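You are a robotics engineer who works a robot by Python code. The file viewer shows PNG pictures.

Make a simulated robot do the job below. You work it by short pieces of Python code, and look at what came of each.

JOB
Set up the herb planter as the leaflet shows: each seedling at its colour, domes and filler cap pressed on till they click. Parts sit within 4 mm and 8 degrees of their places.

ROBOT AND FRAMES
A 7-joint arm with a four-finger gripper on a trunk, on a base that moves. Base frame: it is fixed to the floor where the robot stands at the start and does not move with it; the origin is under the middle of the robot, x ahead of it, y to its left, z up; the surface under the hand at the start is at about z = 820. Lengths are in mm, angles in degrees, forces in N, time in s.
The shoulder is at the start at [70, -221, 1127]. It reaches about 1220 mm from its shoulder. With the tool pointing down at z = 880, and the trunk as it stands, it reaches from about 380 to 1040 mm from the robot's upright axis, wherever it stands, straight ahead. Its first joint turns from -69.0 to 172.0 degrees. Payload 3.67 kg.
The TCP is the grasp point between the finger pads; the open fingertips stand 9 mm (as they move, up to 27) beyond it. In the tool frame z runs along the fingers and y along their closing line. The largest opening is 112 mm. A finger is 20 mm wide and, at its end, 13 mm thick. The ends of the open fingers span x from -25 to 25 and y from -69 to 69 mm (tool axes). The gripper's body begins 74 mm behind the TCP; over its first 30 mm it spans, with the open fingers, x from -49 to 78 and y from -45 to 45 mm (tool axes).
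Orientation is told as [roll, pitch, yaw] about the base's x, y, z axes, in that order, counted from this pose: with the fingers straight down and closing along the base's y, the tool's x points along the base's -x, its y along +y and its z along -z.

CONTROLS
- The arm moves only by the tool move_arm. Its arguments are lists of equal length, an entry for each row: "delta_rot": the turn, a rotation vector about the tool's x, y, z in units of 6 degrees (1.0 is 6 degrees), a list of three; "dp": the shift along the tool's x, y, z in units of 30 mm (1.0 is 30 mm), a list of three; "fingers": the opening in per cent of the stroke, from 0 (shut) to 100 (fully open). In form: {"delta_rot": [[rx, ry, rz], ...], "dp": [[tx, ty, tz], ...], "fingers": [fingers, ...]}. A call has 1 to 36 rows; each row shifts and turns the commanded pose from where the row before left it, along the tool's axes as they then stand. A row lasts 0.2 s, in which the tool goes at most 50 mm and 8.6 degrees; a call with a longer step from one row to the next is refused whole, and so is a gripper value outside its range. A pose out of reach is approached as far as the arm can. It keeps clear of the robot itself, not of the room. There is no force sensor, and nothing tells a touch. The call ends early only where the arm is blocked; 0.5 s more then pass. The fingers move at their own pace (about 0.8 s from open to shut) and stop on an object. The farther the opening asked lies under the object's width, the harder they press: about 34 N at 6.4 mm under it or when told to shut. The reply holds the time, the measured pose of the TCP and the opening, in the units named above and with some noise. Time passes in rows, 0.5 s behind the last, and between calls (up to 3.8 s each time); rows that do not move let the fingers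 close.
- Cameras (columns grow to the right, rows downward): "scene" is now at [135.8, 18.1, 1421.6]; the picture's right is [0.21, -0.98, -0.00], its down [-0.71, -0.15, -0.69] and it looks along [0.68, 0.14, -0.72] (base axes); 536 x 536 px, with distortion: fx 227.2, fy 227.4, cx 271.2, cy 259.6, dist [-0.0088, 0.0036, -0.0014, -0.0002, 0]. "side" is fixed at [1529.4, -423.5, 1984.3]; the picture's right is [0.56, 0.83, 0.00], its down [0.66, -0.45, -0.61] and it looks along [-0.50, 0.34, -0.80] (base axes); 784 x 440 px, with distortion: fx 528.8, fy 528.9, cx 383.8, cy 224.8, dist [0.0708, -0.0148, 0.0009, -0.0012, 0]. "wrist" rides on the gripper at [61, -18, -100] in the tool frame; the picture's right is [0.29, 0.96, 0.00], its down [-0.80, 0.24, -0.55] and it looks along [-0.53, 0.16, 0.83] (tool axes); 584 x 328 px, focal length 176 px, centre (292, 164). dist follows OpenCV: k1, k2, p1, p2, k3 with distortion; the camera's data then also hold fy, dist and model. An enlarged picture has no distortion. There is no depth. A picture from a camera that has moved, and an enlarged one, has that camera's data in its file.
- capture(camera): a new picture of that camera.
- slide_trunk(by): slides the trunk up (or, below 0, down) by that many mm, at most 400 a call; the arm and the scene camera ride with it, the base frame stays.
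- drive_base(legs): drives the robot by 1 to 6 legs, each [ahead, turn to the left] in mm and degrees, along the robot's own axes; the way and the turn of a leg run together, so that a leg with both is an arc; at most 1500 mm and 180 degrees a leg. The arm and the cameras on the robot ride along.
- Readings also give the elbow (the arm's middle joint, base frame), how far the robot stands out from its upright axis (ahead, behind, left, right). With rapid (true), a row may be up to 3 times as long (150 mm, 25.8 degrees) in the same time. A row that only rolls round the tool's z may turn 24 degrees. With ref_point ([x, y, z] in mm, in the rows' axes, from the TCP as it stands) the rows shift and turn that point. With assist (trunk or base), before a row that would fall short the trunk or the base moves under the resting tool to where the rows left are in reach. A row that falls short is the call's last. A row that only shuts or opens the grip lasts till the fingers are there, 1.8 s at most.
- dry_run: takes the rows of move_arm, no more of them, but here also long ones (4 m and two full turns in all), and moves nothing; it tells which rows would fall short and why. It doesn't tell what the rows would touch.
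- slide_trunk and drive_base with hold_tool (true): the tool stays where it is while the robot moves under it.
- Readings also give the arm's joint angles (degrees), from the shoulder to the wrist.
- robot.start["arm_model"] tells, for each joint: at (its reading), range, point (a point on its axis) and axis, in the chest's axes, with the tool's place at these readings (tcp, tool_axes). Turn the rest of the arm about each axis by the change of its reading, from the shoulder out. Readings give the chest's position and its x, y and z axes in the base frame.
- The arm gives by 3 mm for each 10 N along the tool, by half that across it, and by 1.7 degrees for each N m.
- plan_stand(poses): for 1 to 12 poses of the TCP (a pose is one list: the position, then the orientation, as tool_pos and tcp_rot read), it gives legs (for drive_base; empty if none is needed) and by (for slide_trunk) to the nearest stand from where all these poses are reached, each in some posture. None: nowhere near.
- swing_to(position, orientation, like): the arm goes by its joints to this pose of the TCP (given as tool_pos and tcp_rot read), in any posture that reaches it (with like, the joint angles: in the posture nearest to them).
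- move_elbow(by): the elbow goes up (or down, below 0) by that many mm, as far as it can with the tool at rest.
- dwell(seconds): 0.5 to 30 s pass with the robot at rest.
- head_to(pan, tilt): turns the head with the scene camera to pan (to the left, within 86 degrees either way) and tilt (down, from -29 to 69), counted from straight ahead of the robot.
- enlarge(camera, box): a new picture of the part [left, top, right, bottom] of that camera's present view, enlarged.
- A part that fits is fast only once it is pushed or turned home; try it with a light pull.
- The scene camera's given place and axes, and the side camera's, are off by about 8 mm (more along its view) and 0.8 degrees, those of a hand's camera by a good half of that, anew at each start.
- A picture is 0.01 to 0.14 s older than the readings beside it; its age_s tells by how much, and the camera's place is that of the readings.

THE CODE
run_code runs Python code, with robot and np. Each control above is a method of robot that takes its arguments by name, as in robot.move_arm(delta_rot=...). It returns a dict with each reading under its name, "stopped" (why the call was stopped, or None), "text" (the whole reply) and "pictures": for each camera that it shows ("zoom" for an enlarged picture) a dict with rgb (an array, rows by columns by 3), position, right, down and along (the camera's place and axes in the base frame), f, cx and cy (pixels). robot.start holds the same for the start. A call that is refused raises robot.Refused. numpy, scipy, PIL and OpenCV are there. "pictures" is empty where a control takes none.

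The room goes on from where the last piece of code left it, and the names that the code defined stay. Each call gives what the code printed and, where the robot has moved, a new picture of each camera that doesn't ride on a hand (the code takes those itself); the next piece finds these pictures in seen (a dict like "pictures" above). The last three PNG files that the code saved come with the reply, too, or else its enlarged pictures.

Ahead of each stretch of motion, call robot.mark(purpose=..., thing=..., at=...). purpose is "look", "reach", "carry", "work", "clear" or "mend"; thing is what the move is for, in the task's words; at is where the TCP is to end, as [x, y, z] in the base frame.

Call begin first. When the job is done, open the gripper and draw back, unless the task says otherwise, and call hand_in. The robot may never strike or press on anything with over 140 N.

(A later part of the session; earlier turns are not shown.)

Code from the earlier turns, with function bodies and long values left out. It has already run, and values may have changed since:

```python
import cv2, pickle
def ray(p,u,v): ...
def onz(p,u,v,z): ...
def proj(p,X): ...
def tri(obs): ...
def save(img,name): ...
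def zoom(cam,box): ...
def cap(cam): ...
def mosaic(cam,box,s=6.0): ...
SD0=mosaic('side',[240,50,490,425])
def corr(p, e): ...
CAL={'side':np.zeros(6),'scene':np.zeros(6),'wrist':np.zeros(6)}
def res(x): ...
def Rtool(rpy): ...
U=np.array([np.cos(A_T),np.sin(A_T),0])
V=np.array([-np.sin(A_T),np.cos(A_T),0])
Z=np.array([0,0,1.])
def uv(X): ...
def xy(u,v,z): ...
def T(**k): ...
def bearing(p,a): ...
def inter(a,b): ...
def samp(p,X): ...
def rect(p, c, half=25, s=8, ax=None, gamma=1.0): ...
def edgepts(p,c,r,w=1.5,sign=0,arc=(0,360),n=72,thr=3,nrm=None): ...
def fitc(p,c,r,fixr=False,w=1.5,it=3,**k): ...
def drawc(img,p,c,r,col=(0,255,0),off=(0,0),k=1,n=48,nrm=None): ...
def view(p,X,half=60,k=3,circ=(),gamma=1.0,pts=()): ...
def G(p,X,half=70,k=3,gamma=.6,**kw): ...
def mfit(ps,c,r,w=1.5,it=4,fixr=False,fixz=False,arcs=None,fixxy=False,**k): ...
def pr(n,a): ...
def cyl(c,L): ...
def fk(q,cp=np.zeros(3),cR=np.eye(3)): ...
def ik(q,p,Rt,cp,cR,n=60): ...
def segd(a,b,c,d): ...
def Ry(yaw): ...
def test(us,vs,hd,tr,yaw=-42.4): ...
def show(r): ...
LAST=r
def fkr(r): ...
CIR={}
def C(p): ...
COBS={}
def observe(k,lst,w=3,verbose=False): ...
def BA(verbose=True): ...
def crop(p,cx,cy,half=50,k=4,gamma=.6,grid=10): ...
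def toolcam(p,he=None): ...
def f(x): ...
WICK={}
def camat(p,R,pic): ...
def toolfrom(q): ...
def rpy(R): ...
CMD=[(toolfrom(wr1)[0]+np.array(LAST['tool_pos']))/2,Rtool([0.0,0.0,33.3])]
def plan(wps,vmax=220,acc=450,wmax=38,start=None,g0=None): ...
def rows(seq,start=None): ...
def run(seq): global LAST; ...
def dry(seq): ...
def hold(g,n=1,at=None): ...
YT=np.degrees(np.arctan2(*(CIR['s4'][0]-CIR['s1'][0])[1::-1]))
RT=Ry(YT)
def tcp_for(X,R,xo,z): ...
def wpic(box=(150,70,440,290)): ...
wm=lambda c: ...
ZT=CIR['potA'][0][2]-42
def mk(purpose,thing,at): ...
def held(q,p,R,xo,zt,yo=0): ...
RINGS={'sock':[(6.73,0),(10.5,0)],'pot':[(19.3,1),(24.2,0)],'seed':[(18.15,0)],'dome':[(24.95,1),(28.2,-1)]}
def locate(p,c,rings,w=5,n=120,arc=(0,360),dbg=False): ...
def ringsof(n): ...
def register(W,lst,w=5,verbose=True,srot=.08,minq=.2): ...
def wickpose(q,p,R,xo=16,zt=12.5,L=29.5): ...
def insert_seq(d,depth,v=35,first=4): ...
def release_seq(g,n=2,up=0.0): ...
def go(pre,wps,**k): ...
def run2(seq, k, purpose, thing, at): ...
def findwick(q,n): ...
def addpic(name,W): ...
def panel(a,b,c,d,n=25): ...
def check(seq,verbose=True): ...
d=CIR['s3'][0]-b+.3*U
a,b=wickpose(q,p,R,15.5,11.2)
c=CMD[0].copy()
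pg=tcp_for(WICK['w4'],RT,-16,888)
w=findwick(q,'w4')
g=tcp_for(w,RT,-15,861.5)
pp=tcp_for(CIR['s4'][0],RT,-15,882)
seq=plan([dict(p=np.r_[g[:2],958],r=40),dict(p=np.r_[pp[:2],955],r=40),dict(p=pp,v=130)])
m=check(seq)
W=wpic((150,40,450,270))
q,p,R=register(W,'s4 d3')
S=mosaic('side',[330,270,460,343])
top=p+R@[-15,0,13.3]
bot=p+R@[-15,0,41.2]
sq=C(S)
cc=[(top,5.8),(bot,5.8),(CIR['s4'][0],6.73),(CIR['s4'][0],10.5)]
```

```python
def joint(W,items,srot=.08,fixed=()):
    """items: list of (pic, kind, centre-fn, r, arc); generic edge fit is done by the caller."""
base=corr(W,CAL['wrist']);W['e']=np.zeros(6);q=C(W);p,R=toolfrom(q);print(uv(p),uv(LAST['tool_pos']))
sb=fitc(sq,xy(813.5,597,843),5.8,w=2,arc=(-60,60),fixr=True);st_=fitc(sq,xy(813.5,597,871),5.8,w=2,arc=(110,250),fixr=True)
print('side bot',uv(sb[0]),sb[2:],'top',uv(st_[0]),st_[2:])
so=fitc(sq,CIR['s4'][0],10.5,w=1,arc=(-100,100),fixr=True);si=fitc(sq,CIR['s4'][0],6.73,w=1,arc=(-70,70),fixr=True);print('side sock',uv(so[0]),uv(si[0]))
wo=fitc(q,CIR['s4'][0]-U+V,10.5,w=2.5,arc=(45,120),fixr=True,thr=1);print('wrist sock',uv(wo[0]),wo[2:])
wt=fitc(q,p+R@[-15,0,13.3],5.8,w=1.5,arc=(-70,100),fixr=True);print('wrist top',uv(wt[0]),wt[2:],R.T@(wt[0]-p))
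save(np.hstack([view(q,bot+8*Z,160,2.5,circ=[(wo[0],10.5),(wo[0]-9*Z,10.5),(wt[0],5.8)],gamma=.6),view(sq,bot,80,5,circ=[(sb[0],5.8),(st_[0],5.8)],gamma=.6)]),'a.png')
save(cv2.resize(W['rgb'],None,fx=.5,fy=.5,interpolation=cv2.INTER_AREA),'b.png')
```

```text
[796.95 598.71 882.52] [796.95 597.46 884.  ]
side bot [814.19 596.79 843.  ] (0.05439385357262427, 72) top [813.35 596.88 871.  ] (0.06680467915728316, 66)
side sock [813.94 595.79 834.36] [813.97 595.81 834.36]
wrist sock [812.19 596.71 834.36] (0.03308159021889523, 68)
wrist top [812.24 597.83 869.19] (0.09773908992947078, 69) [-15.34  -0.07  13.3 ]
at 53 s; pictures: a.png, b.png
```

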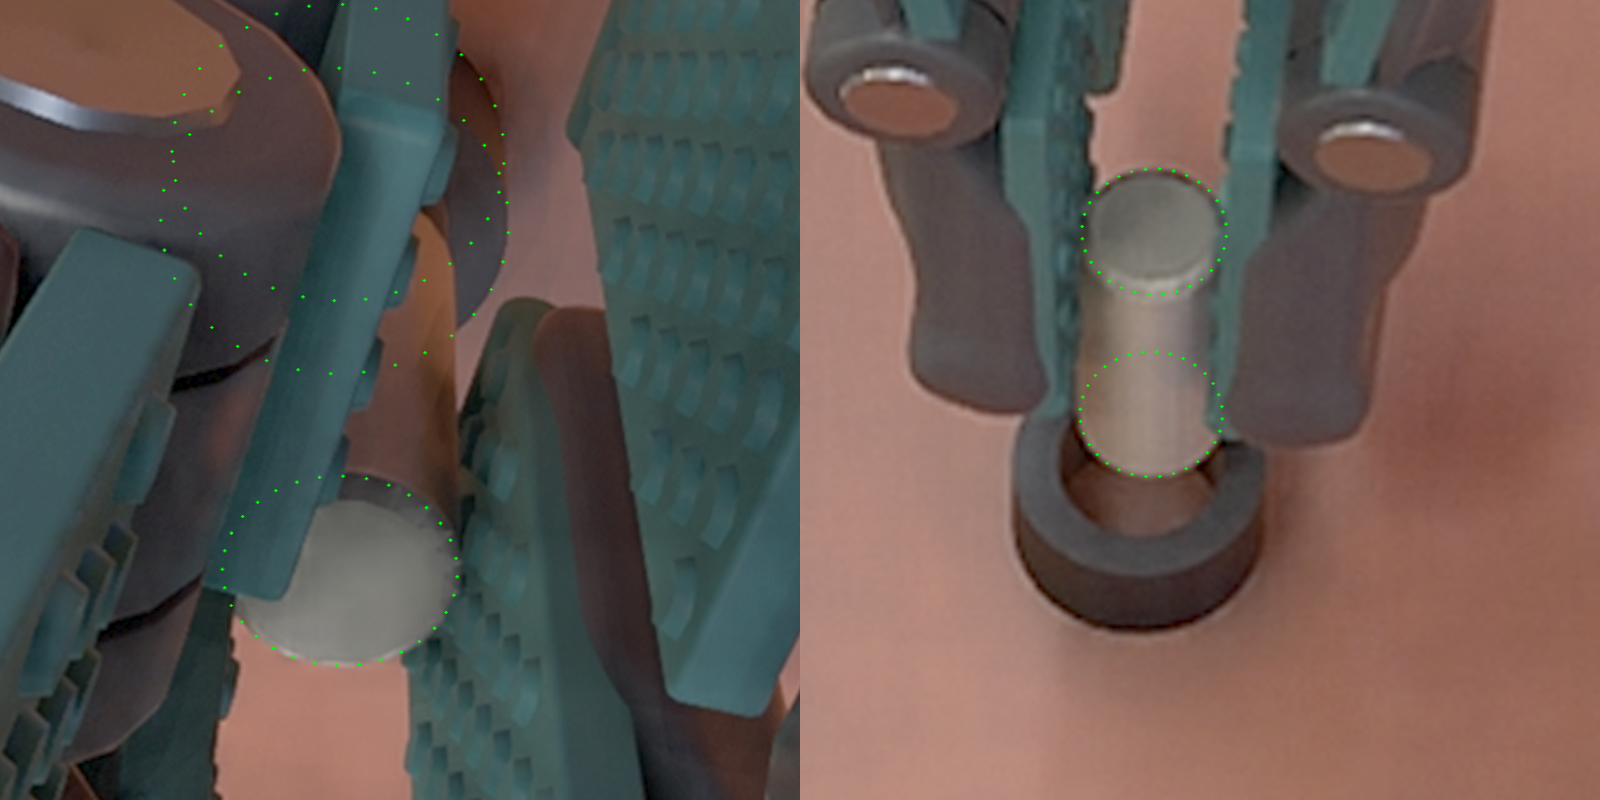

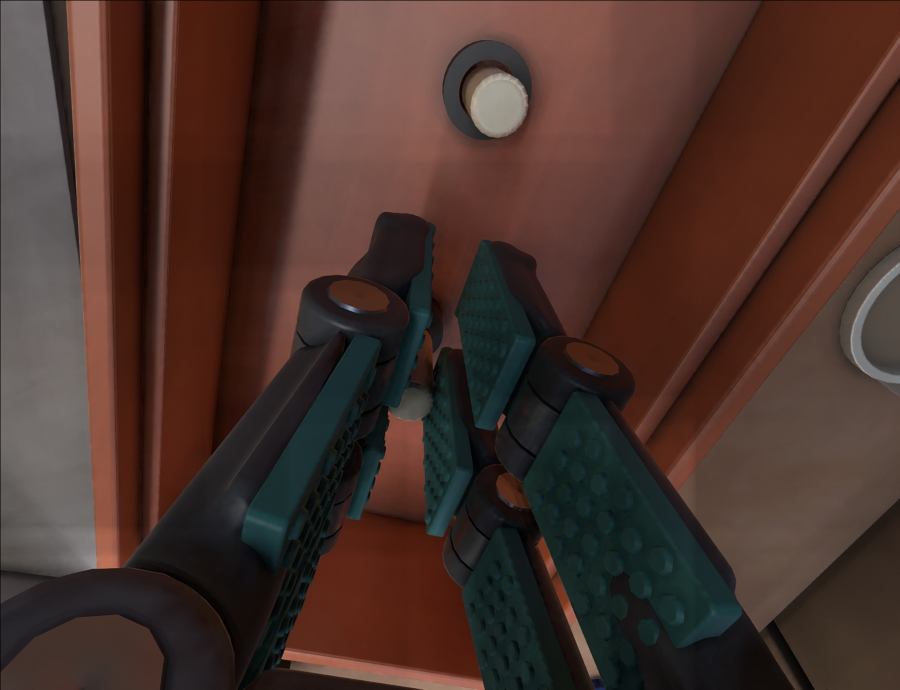

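```python
CMD[0]=xy(798.6,597.7,883.5)
run(insert_seq(-1.0*V-.0*U,18.0,first=3))
S=mosaic('side',[330,270,460,343]);S['e']=SD0['e'];sq=C(S)
st_=fitc(sq,xy(814,596,854.5),5.8,w=2,arc=(110,250),fixr=True);print(uv(st_[0]),st_[2:])
save(view(sq,CIR['s4'][0]+10*Z,80,5,circ=[(st_[0],5.8),(CIR['s4'][0],6.73)],gamma=.6),'a.png')
```

```text
4 rows; t 53.7 cmd [798.6 596.7 865.5] meas-cmd [-2.82 -0.97  2.9 ] rot [0.2, -0.1, -42.3] [  0.     0.   -42.36] w 12.0 q [107.8, 34.1, 36.4, 102.6, 98.0, 45.2, -46.4] stop None
  elbow [ 993.01  313.07 1423.6 ] forearm-leaflet 112 chest z 1316.2
[813.37 595.84 854.5 ] (0.0937945530188462, 68)
at 54 s; pictures: scene, side, a.png
```

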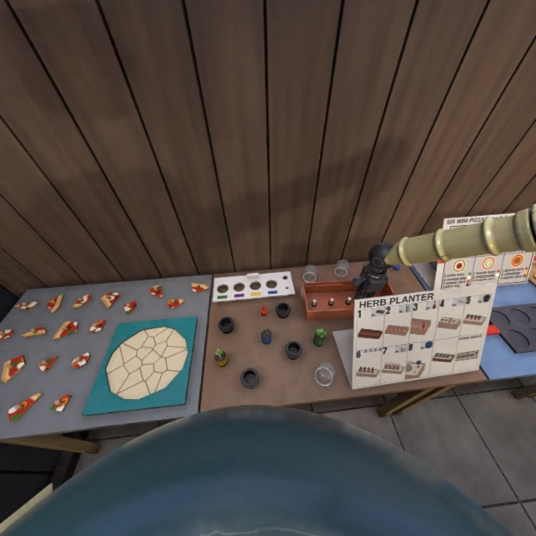

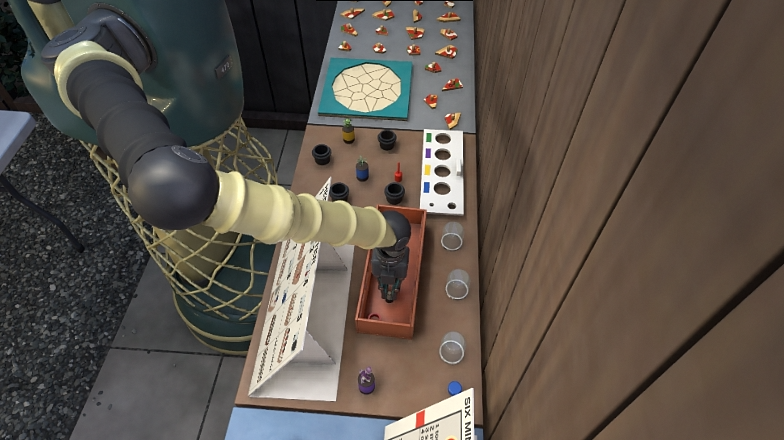

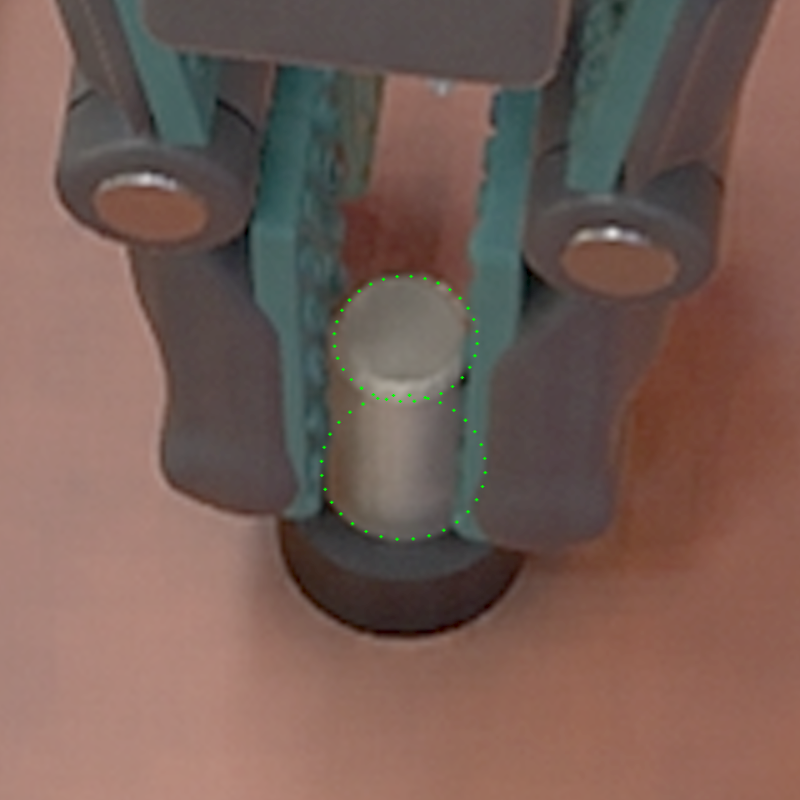

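```python
c=CMD[0].copy()
mk('clear','fourth wick',np.r_[c[:2],925])
run(go(release_seq(24,1,1.5),[dict(p=np.r_[c[:2],925],v=150)]))
W=wpic((100,20,480,290))
for i in range(1,5): CIR['s%do'%i]=[CIR['s%d'%i][0],10.5,'so',{}]
q,p,R=register(W,'s3o s4o d2 d3')
save(cv2.resize(W['rgb'],None,fx=.55,fy=.55,interpolation=cv2.INTER_AREA),'a.png')
sd=C(SD0)
TU=(CIR['s4'][0]-CIR['s1'][0]);TU/=np.linalg.norm(TU);TV=np.cross(Z,TU)
rg=CIR['s4'][0]+62*TU-28*TV
for z_ in(-2,0,2):
    a=fitc(sd,rg+z_*Z,11.5,w=2.5,arc=(100,260));b=fitc(sd,rg+z_*Z,15,w=2.5,arc=(100,260));print(uv(a[0]),a[1:],uv(b[0]),b[1:],uv(rg))
save(view(sd,rg,70,5,circ=[(a[0],a[1]),(b[0],b[1])],gamma=.7),'b.png')
```

```text
5 rows; t 55.2 cmd [798.6 596.7 925. ] meas-cmd [-3.52 -1.54  0.3 ] rot [0.2, -0.1, -42.2] [  0.     0.   -42.36] w 24.2 q [112.8, 36.0, 37.4, 105.5, 100.6, 48.9, -47.6] stop None
  elbow [1001.22  286.86 1454.8 ] forearm-leaflet 145 chest z 1316.0
skip d3 0.07
e-e0 [-0.92  0.61  0.75 -0.01 -0.04 -0.  ] res [('s3o', 0.84, [-0.01, -0.08]), ('s4o', 0.59, [-0.07, 0.14]), ('d2', 1.0, [0.02, 0.07])]
tool [796.87 594.73 924.54] [  0.22  -0.13 -42.22] minus cmd [-1.73 -1.97 -0.46]
[872.18 564.03 832.36] (np.float64(11.768433651827763), 0.017566820158562813, 72) [872.17 564.03 832.36] (np.float64(11.761392502716006), 0.025705569320568777, 72) [874.21 564.34 834.36]
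[873.2  564.16 834.36] (np.float64(11.7495028409686), 0.018424063596933493, 72) [878.62 564.27 834.36] (np.float64(16.97317646850915), 0.2567681984169674, 43) [874.21 564.34 834.36]
[874.21 564.3  836.36] (np.float64(11.721735798465193), 0.024436407451623232, 72) [874.28 564.28 836.36] (np.float64(15.496886400262856), 0.027344045929926786, 72) [874.21 564.34 834.36]
at 55 s; pictures: scene, side, a.png, b.png
```

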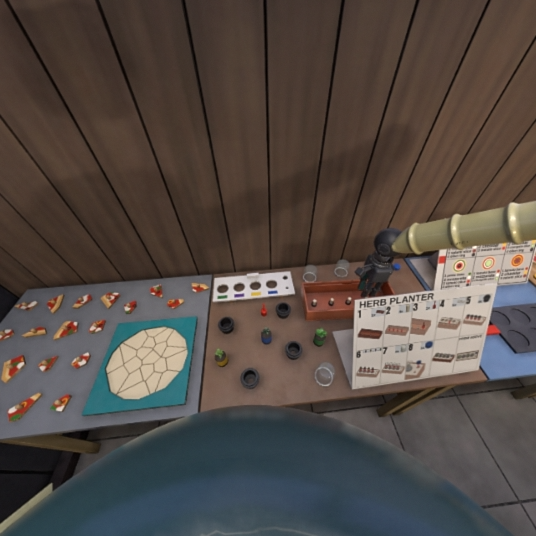

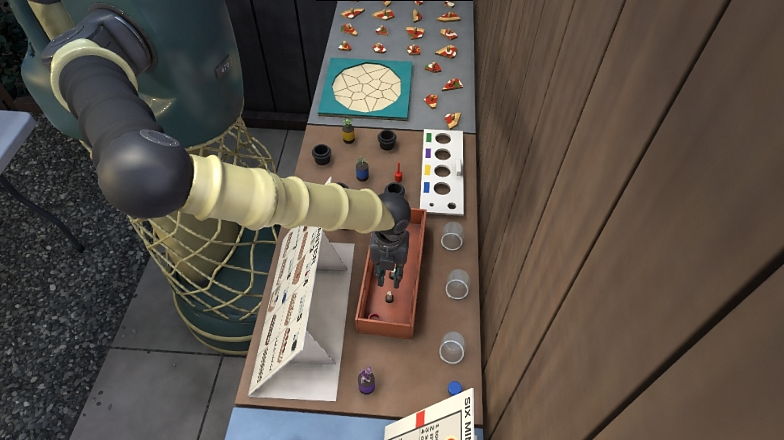

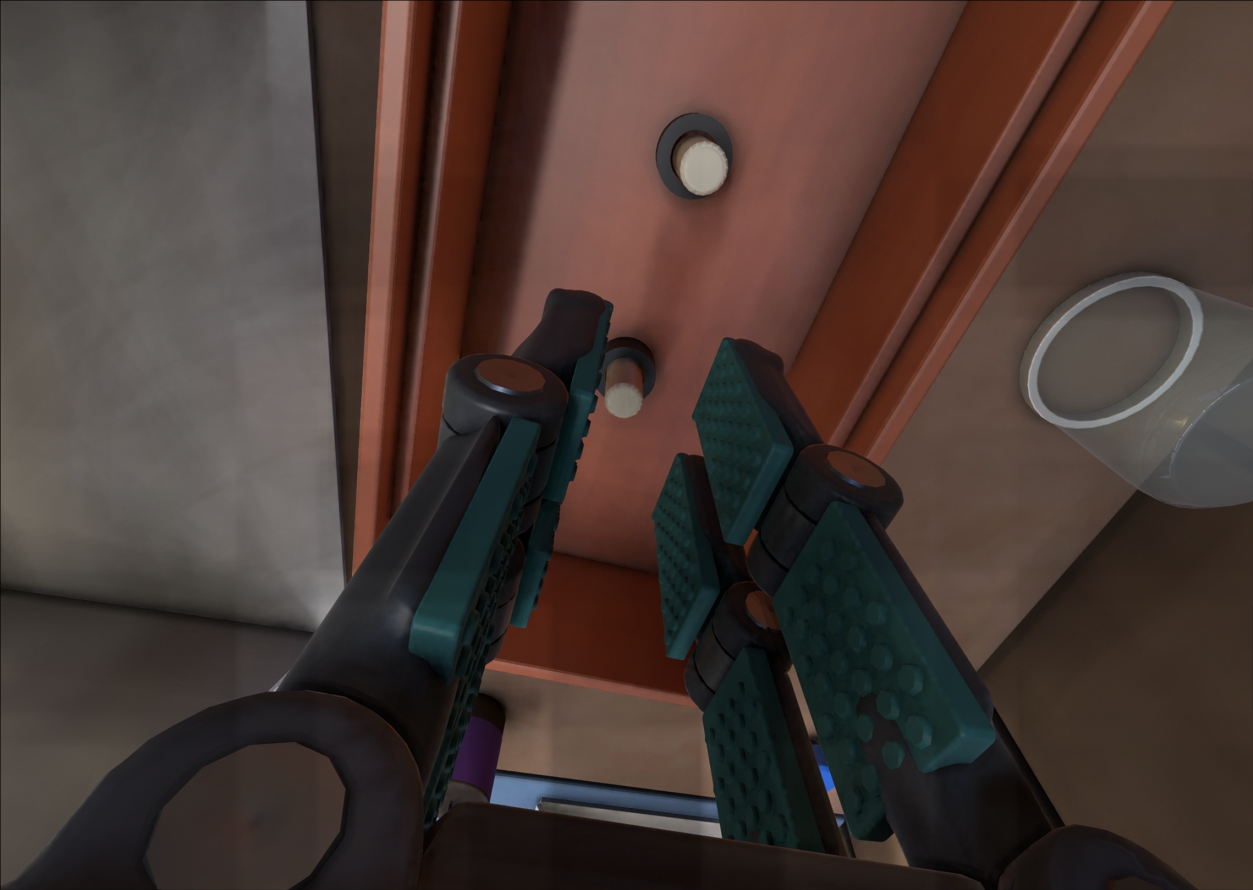

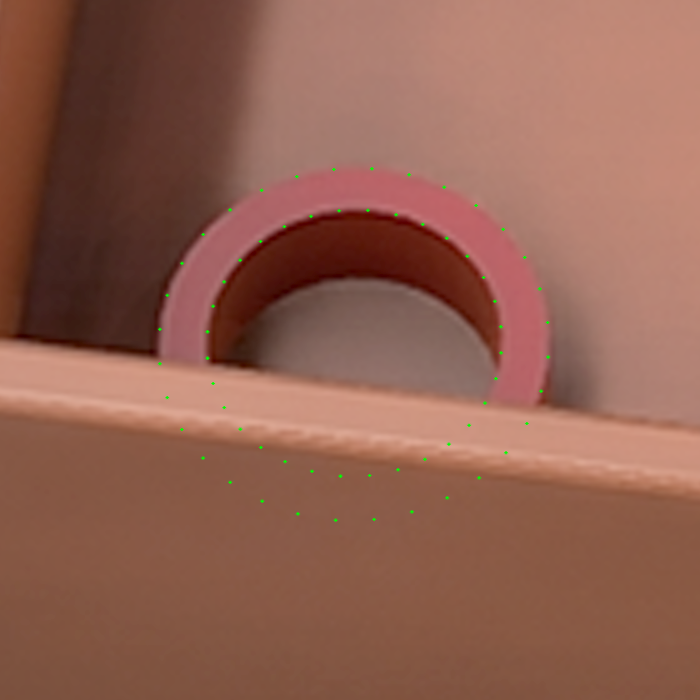

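```python
CIR['ring']=[rg+2*Z,11.73,'ring',{}];RINGS['ring']=[(11.73,0),(15.5,0)]
addpic('WR9',W);W['seen']={}
for n in('s3o','s4o'):
    if n in COBS: COBS.setdefault(n[:2],{}).update(COBS.pop(n))
CMD[0]=p.copy()
RF=Ry(YT+90)
FL=T(SD0=(950,673),SC0=(523.5,666),WR0=(738,931),SC1=(410.5,352))[0];print(uv(FL))
pg=tcp_for(FL,RF,16,928)
seq=plan([dict(p=xy(770,600,948),r=30,g=20),dict(p=np.r_[pg[:2],945]+25*U,R=RF,r=25,g=20),dict(p=pg,v=140)])
m=check(seq);dry(seq);assert min(m)>22
mk('reach','float',tcp_for(FL,RF,16,894))
run(seq)
W=wpic((100,30,480,260))
q,p,R=register(W,'h1 h2 h3 h4 hs potD potB')
a=fitc(q,np.r_[FL[:2],ZT+1],10.5,w=2,arc=(200,340));b=fitc(q,np.r_[FL[:2],ZT+27],10.5,w=2,arc=(10,170));print(uv(a[0]),a[1:],uv(b[0]),b[1:])
flm=lambda c,z0:[(np.r_[c[:2],z0+h],r) for h,r in((1,10.5),(27,10.5),(30,7.5),(69,3))]
save(np.hstack([view(q,FL-35*Z,200,2,circ=flm(FL,ZT),gamma=.7),view(sd,FL-35*Z,80,5,circ=flm(FL,ZT),gamma=.7)]),'a.png')
```

```text
[409.78 590.92 890.51]
clear: forearm 96 hand 86 wall 162 q [ 105.    6.   54.  104.   98.   54. -103.] err 0.0
16 every row is in reach
16 rows; t 59.4 cmd [410.67 606.9  928.  ] meas-cmd [1.11 3.67 2.5 ] rot [0.0, -0.2, 47.5] [ 0.    0.   47.64] w 19.8 q [104.9, 5.7, 54.2, 103.8, 98.5, 53.7, -103.7] stop None
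  elbow [ 774.14  456.91 1430.3 ] forearm-leaflet 224 chest z 1316.5
skip h2 0.17
skip potB 0.05
e-e0 [-0.71 -0.49  0.21  0.02  0.01  0.  ] res [('h1', 0.44, [0.2, -0.04]), ('h3', 0.66, [0.12, -0.0]), ('h4', 0.21, [-0.77, 0.59]), ('hs', 1.0, [0.11, 0.07]), ('potD', 0.92, [-0.06, -0.06])]
tool [412.97 609.78 929.25] [ 0.11 -0.1  47.5 ] minus cmd [2.31 2.88 1.25]
[409.88 591.33 820.58] (np.float64(11.025982572051001), 0.004855470595884093, 72) [410.04 590.77 846.58] (np.float64(10.753604958168163), 0.008252936542431755, 63)
at 59 s; pictures: scene, side, a.png
```

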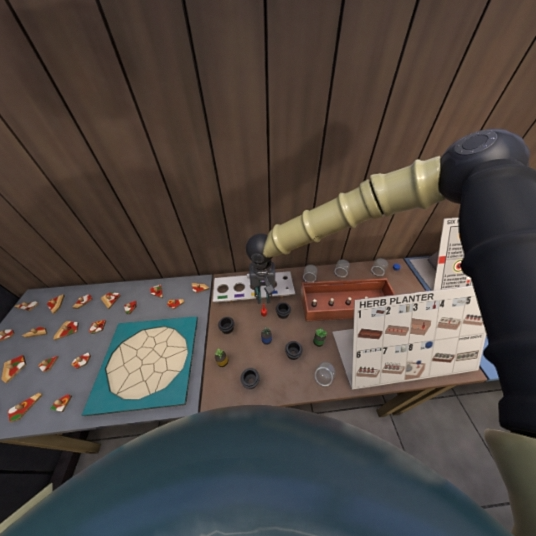

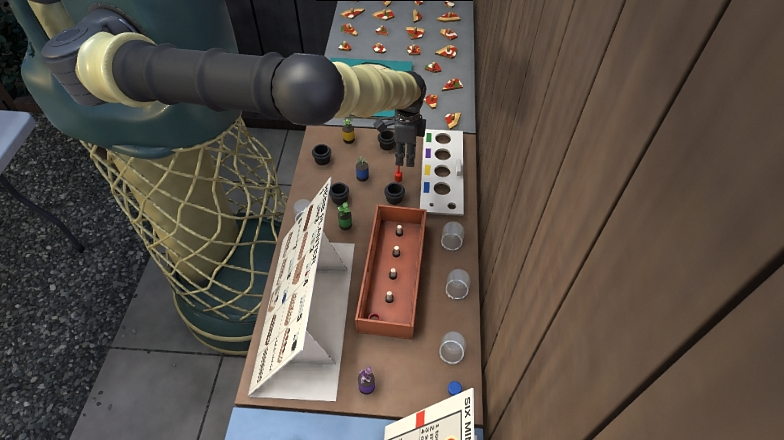

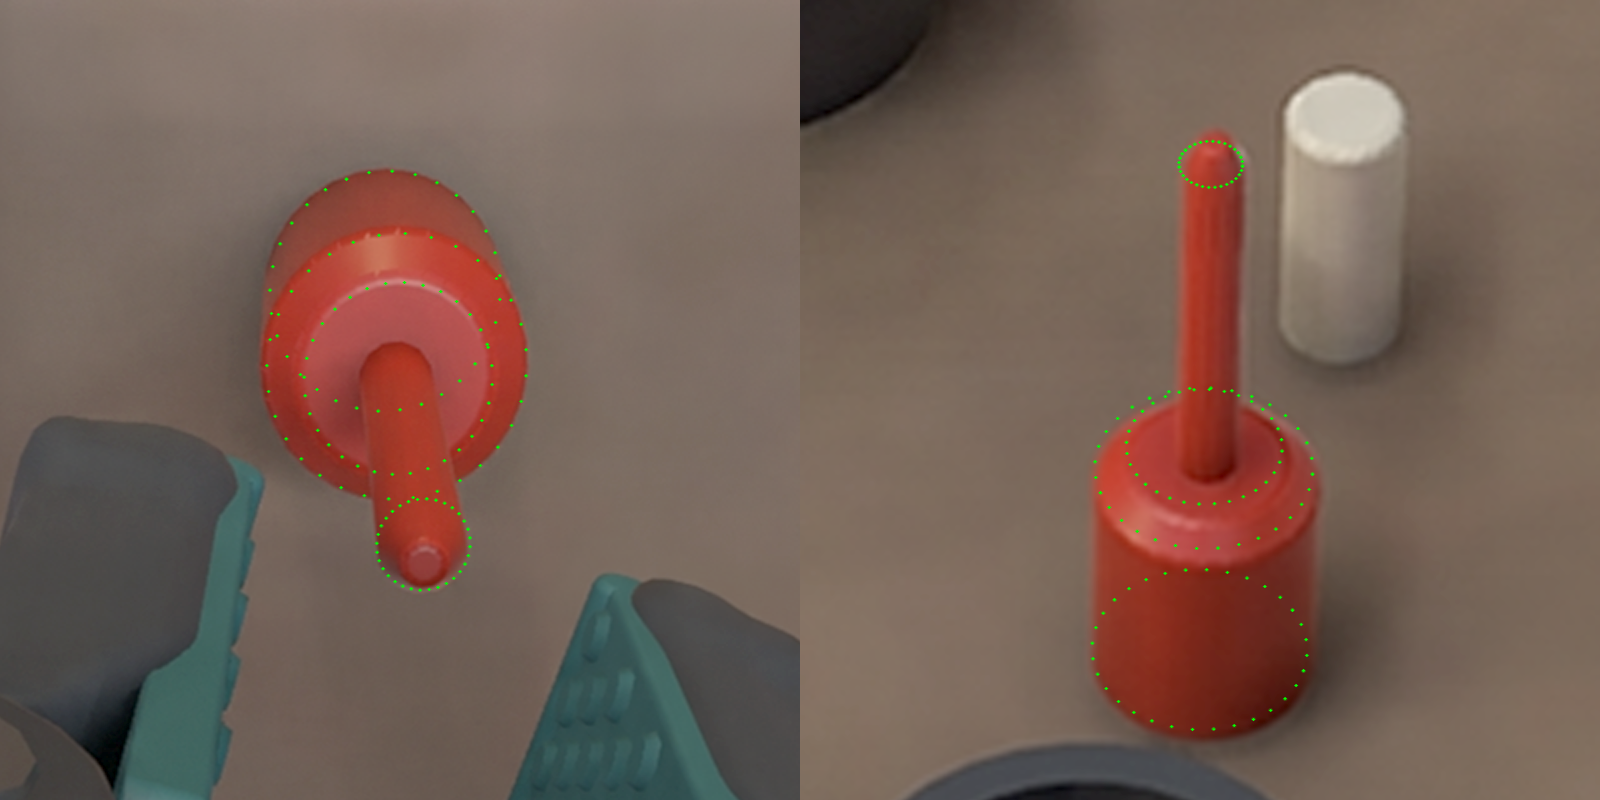

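```python
W['seen'].pop('h4',None);addpic('WR10',W)
CMD[0]=p.copy()
FL=xy(410.0,591.0,891.5)
g=tcp_for(FL,RF,16,894)
mk('reach','float',g)
seq=plan([dict(p=g+20*Z,v=70,r=8),dict(p=g,v=70,g=16)]);seq+=hold(1,2,seq[-1])
run(seq)
W=wpic((220,90,370,200));q,p,R=register(W,'hs potD');ZF=p[2]-ZT;print('float bottom at tool z',ZF)
pp=tcp_for(CIR['ring'][0],RF,16,CIR['ring'][0][2]+ZF+7)
mk('carry','float',pp-19*Z)
seq=plan([dict(p=np.r_[g[:2],988],r=35),dict(p=np.r_[pp[:2],988],r=22),dict(p=pp,v=110)])
m=check(seq);dry(seq)
for s_ in seq: print(uv(s_[0]+s_[1]@[16,0,ZF]),end=' ')
save(cv2.resize(W['rgb'],None,fx=.8,fy=.8,interpolation=cv2.INTER_AREA),'a.png')
```

```text
6 rows; t 62.1 cmd [410.88 606.98 894.  ] meas-cmd [-1.92 -2.45 -0.9 ] rot [0.0, -0.1, 47.5] [ 0.    0.   47.64] w 6.2 q [102.4, 4.4, 52.4, 102.7, 95.8, 51.9, -102.1] stop None
  elbow [ 764.65  467.76 1405.3 ] forearm-leaflet 202 chest z 1316.5
skip hs 0
skip potD 0.14
e-e0 [0. 0. 0. 0. 0. 0.] res []
tool [409.04 604.82 892.22] [ 0.08 -0.08 47.52] minus cmd [-1.84 -2.15 -1.78]
float bottom at tool z 72.6422749990852
clear: forearm 67 hand 34 wall 172 q [ 109.   46.   42.  103.   97.   54. -145.] err 0.0
19 every row is in reach
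[410.   591.   829.67] [410.  591.  854.6] [411.   590.94 891.18] [426.26 590.07 911.82] [461.15 588.06 915.36] [503.36 585.64 915.36] [545.57 583.21 915.36] [587.78 580.79 915.36] [630.   578.36 915.36] [672.21 575.94 915.36] [714.42 573.51 915.36] [756.63 571.09 915.36] [798.84 568.67 915.36] [839.77 566.31 915.36] [866.55 564.78 911.67] [874.21 564.34 893.33] [874.21 564.34 872.19] [874.21 564.34 851.67] [874.21 564.34 843.36]
at 62 s; pictures: scene, side, a.png
```

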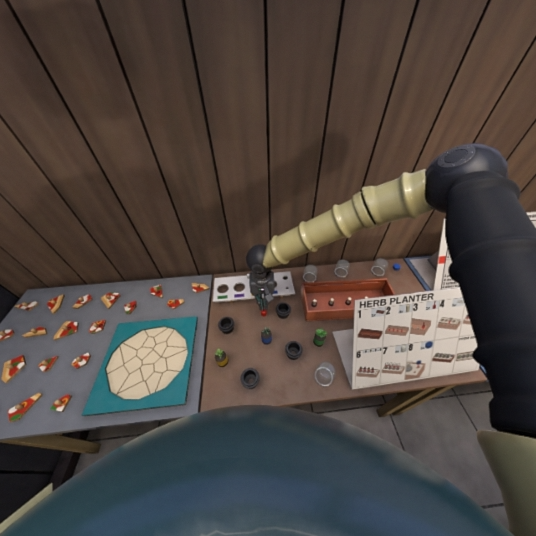

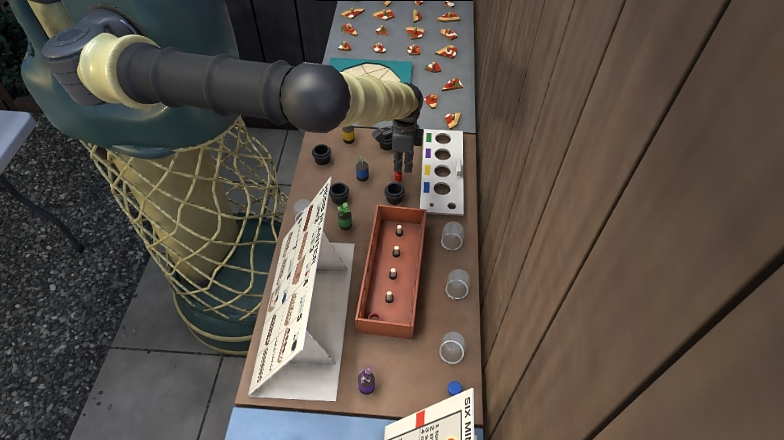

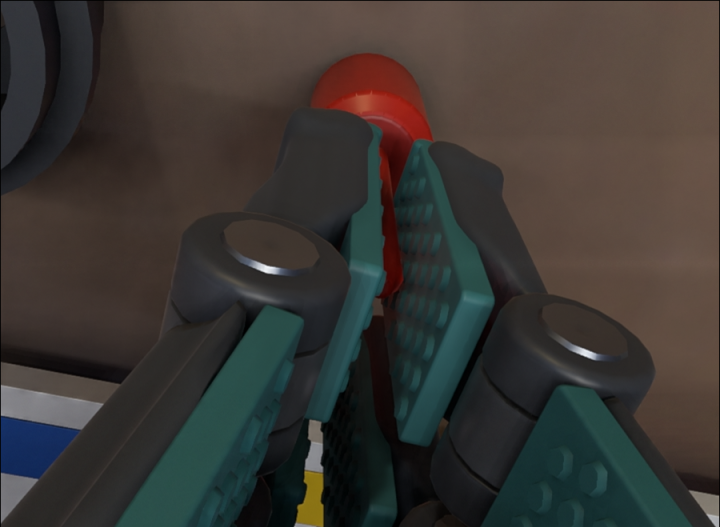

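```python
run(seq)
W=wpic((130,30,470,270));q,p,R=register(W,'ring s4o d3')
bot=p+R@[16,0,ZF-.5];print('pred',uv(bot))
a=fitc(q,bot,11,w=3,arc=(200,340));print(uv(a[0]),a[1:],R.T@(a[0]-p))
S=mosaic('side',[320,275,450,348]);S['e']=SD0['e'];sq=C(S)
cc=[(a[0],11),(a[0]+24*Z,11),(CIR['ring'][0],11.73),(CIR['ring'][0],15.5)]
save(np.hstack([view(q,bot,160,2.5,circ=cc,gamma=.6),view(sq,bot+15*Z,80,5,circ=cc,gamma=.6)]),'a.png')
```

```text
19 rows; t 66.3 cmd [875.1  580.31 916.  ] meas-cmd [-4.01 -1.62 -1.  ] rot [0.0, -0.1, 47.5] [ 0.    0.   47.64] w 6.2 q [108.7, 45.7, 42.4, 103.1, 96.7, 54.3, -144.5] stop None
  elbow [1051.5   228.38 1413.7 ] forearm-leaflet 119 chest z 1316.6
skip d3 0.19
e-e0 [-1.53 -0.15 -0.31  0.   -0.02 -0.01] res [('ring', 0.57, [-0.08, -0.0]), ('s4o', 0.51, [0.07, 0.01])]
tool [873.14 578.74 914.56] [ 0.14 -0.09 47.48] minus cmd [-1.96 -1.57 -1.44]
pred [872.04 562.89 842.39]
[870.14 568.98 842.39] (np.float64(14.675423070741866), 0.25183434764938184, 61) [10.03  2.25 72.16]
at 66 s; pictures: scene, side, a.png
```

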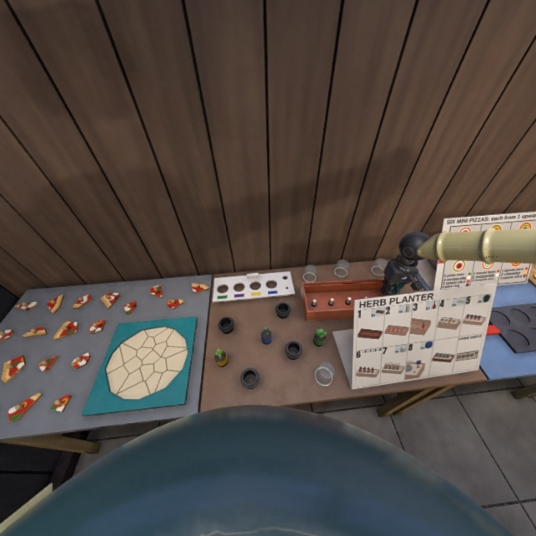

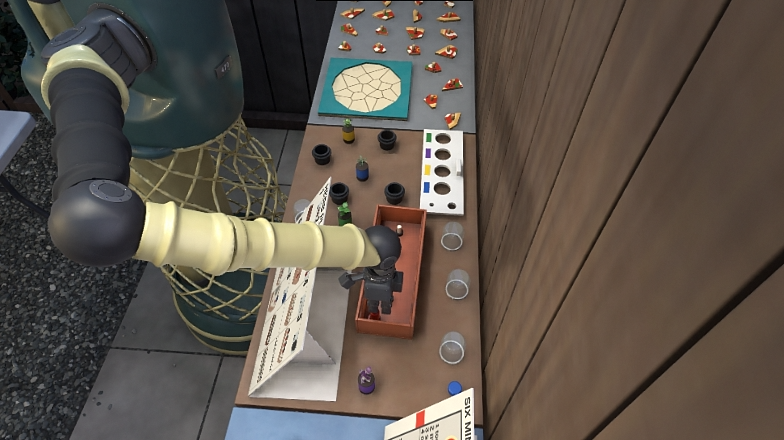

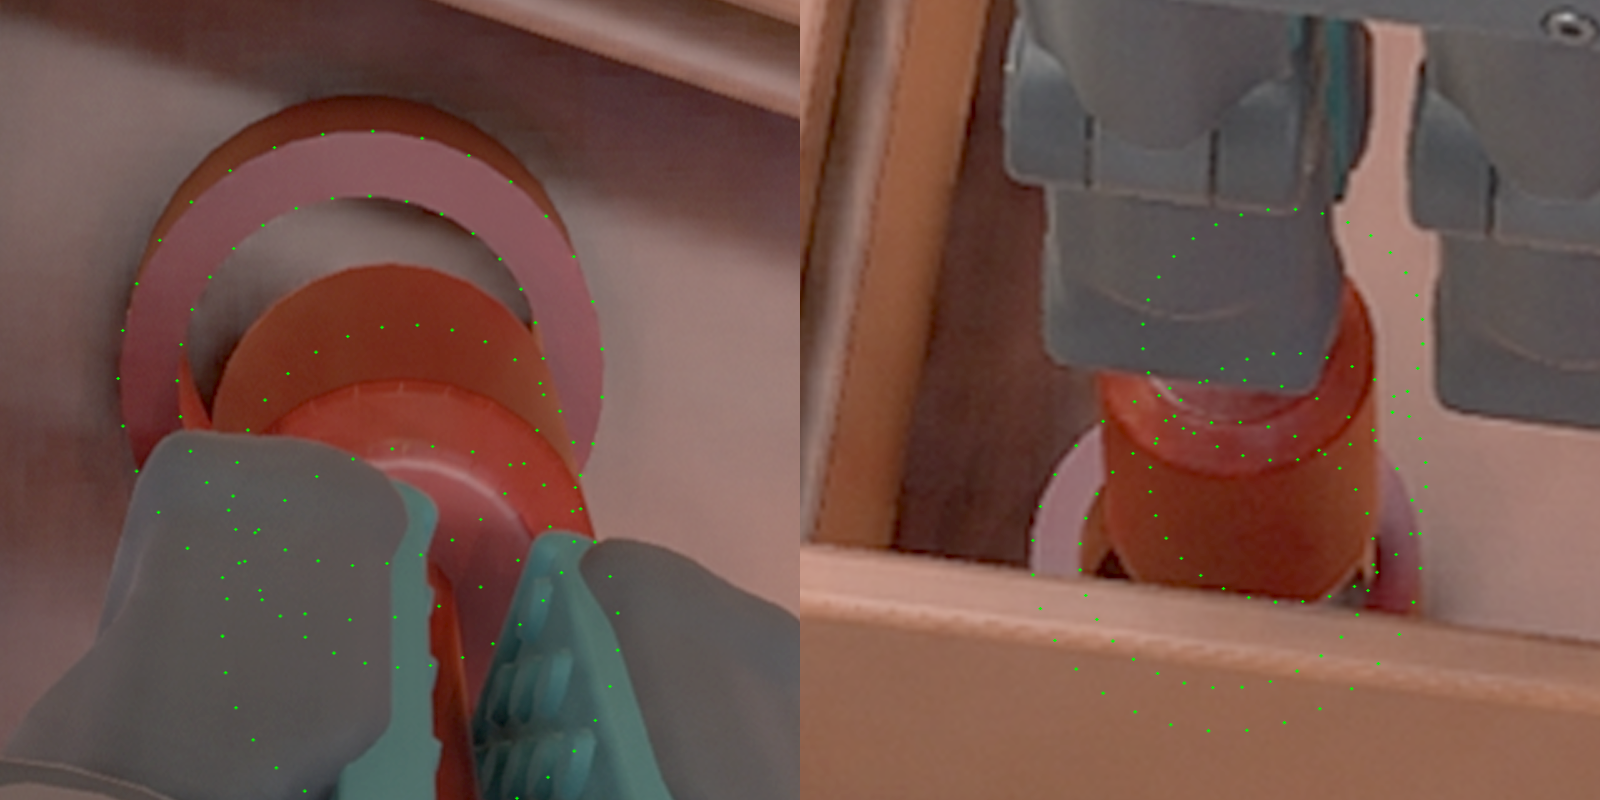

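```python
a=fitc(q,xy(872,565.3,842.4),11,w=1.5,arc=(205,335),fixr=True);print('wrist bot',uv(a[0]),a[1:],R.T@(a[0]-p))
b=fitc(sq,xy(872,565.3,842.4),11,w=1.5,arc=(-85,-40),fixr=True);print('side bot',uv(b[0]),b[1:])
c_=fitc(q,xy(872,565.3,866.4),11,w=1.5,arc=(205,300),fixr=True,thr=1);print('wrist shoulder',uv(c_[0]),c_[1:])
d_=fitc(sq,xy(872,565.3,866.4),11,w=1.5,arc=(-60,110),fixr=True,thr=1);print('side shoulder',uv(d_[0]),d_[1:])
cc=[(a[0],11),(d_[0],11),(CIR['ring'][0],11.73)]
save(np.hstack([view(q,bot,160,2.5,circ=cc,gamma=.6),view(sq,bot+15*Z,80,5,circ=cc,gamma=.6)]),'a.png');print(uv(CIR['ring'][0]))
```

```text
wrist bot [872.29 565.77 842.4 ] (11, 0.05080273621146958, 71) [13.11 -0.08 72.14]
side bot [872.37 565.52 842.4 ] (11, 0.05000787859963296, 57)
wrist shoulder [872.1  566.02 866.4 ] (11, 0.09471169880798502, 72)
side shoulder [871.59 565.55 866.4 ] (11, 0.16967040526717803, 72)
[874.21 564.34 836.36]
at 66 s; pictures: a.png
```

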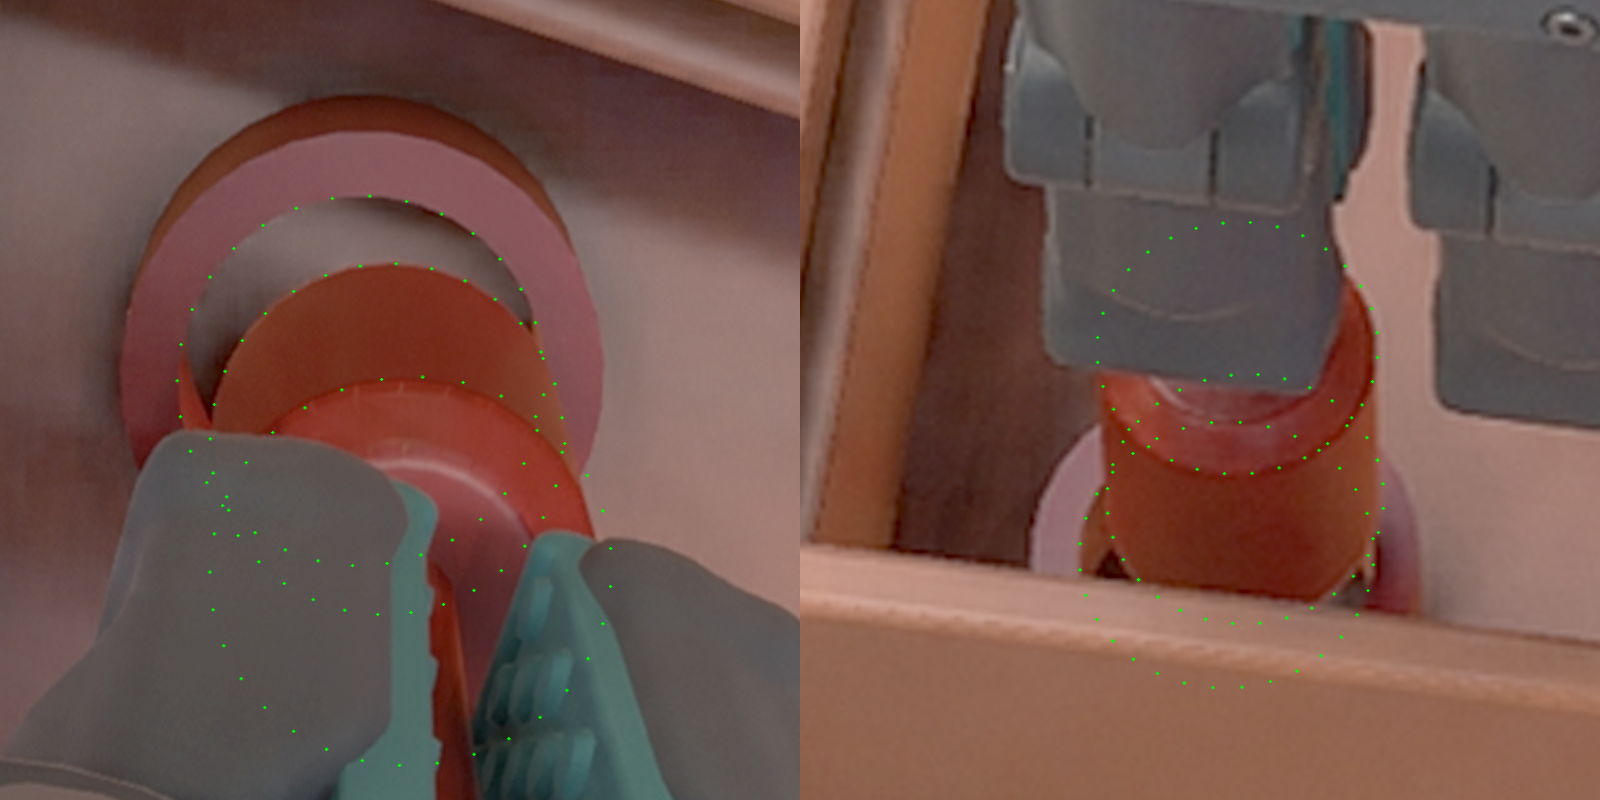

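```python
CMD[0]=p.copy()
t=p+1.9*U-1.3*V-3.5*Z
run(plan([dict(p=t,v=20)]))
W=wpic((130,30,470,270));q,p,R=register(W,'ring s4o')
a=fitc(q,p+R@[13.1,0,72.14],11,w=1.2,arc=(205,335),fixr=True);print('wrist bot',uv(a[0]),a[1:],R.T@(a[0]-p),'need',uv(CIR['ring'][0]-a[0]))
```

```text
2 rows; t 67.1 cmd [875.04 577.44 911.06] meas-cmd [-1.35 -0.51  0.24] rot [0.1, -0.1, 47.5] [ 0.    0.   47.64] w 6.2 q [108.4, 46.0, 42.2, 103.1, 96.4, 54.0, -144.6] stop None
  elbow [1050.33  227.29 1409.6 ] forearm-leaflet 113 chest z 1316.5
e-e0 [-0.24 -1.9   0.63  0.03 -0.   -0.03] res [('ring', 0.32, [0.03, -0.35]), ('s4o', 0.65, [-0.12, 0.37])]
tool [875.2  575.99 908.89] [ 0.14 -0.12 47.5 ] minus cmd [ 0.16 -1.45 -2.17]
wrist bot [874.31 563.05 836.73] (11, 0.0499065006105921, 72) [13.12 -0.03 72.14] need [-0.1   1.28 -0.37]
at 67 s; pictures: scene, side, 503_zoom.png, 504_zoom.png, 505_zoom.png
```

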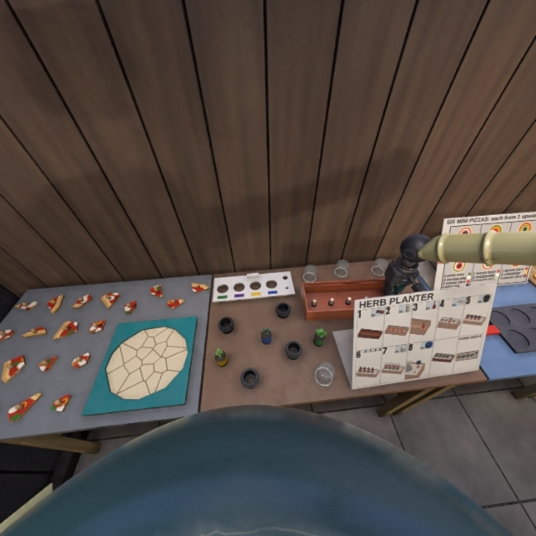

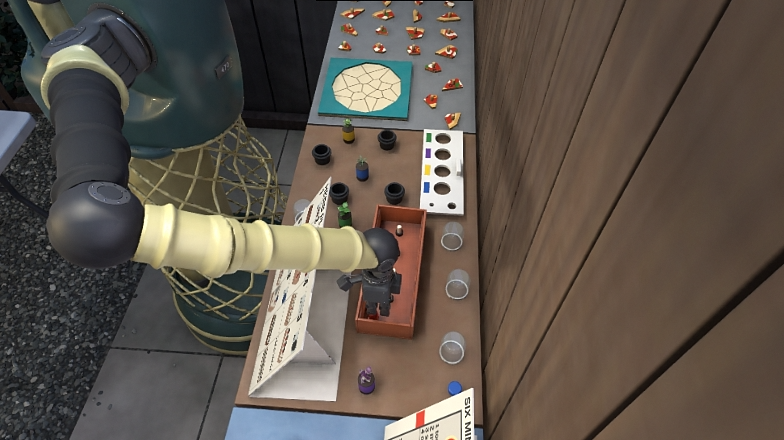

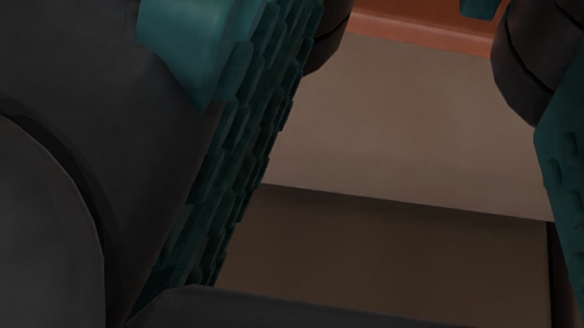

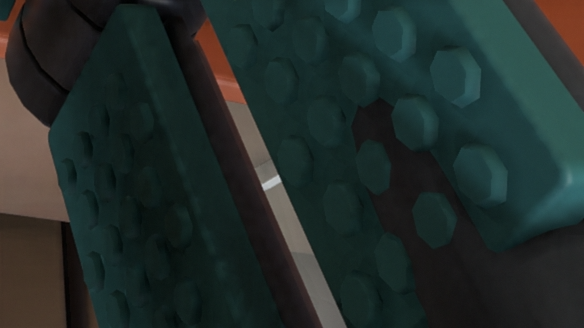

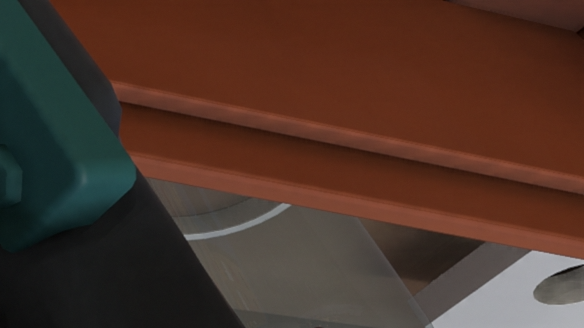

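```python
S=mosaic('side',[320,275,450,348]);S['e']=SD0['e'];sq=C(S)
b=fitc(sq,xy(874,564.3,838.5),11,w=1.5,arc=(-85,-55),fixr=True);print('side bot',uv(b[0]),b[1:])
d_=fitc(sq,xy(874,564.3,862.5),11,w=1.5,arc=(-60,110),fixr=True,thr=1);print('side shoulder',uv(d_[0]),d_[1:])
ro=fitc(q,CIR['ring'][0],15.5,w=1.5,arc=(190,350),fixr=True);ri_=fitc(q,CIR['ring'][0],11.73,w=1.5,arc=(220,330),fixr=True);print(uv(ro[0]),ro[1:],uv(ri_[0]),ri_[1:])
cc=[(a[0],11),(CIR['ring'][0],11.73),(CIR['ring'][0],15.5)]
save(np.hstack([view(q,a[0],160,2.5,circ=cc,gamma=.6),view(sq,a[0]+15*Z,80,5,circ=cc[1:]+[(d_[0],11)],gamma=.6)]),'a.png')
```

```text
side bot [871.26 561.46 838.5 ] (11, 0.03171194921701748, 53)
side shoulder [874.57 562.22 862.5 ] (11, 0.16502285651151993, 72)
[873.62 564.95 836.36] (15.5, 0.05217945752066022, 67) [874.25 563.97 836.36] (11.73, 0.09839273345165189, 72)
at 67 s; pictures: a.png
```

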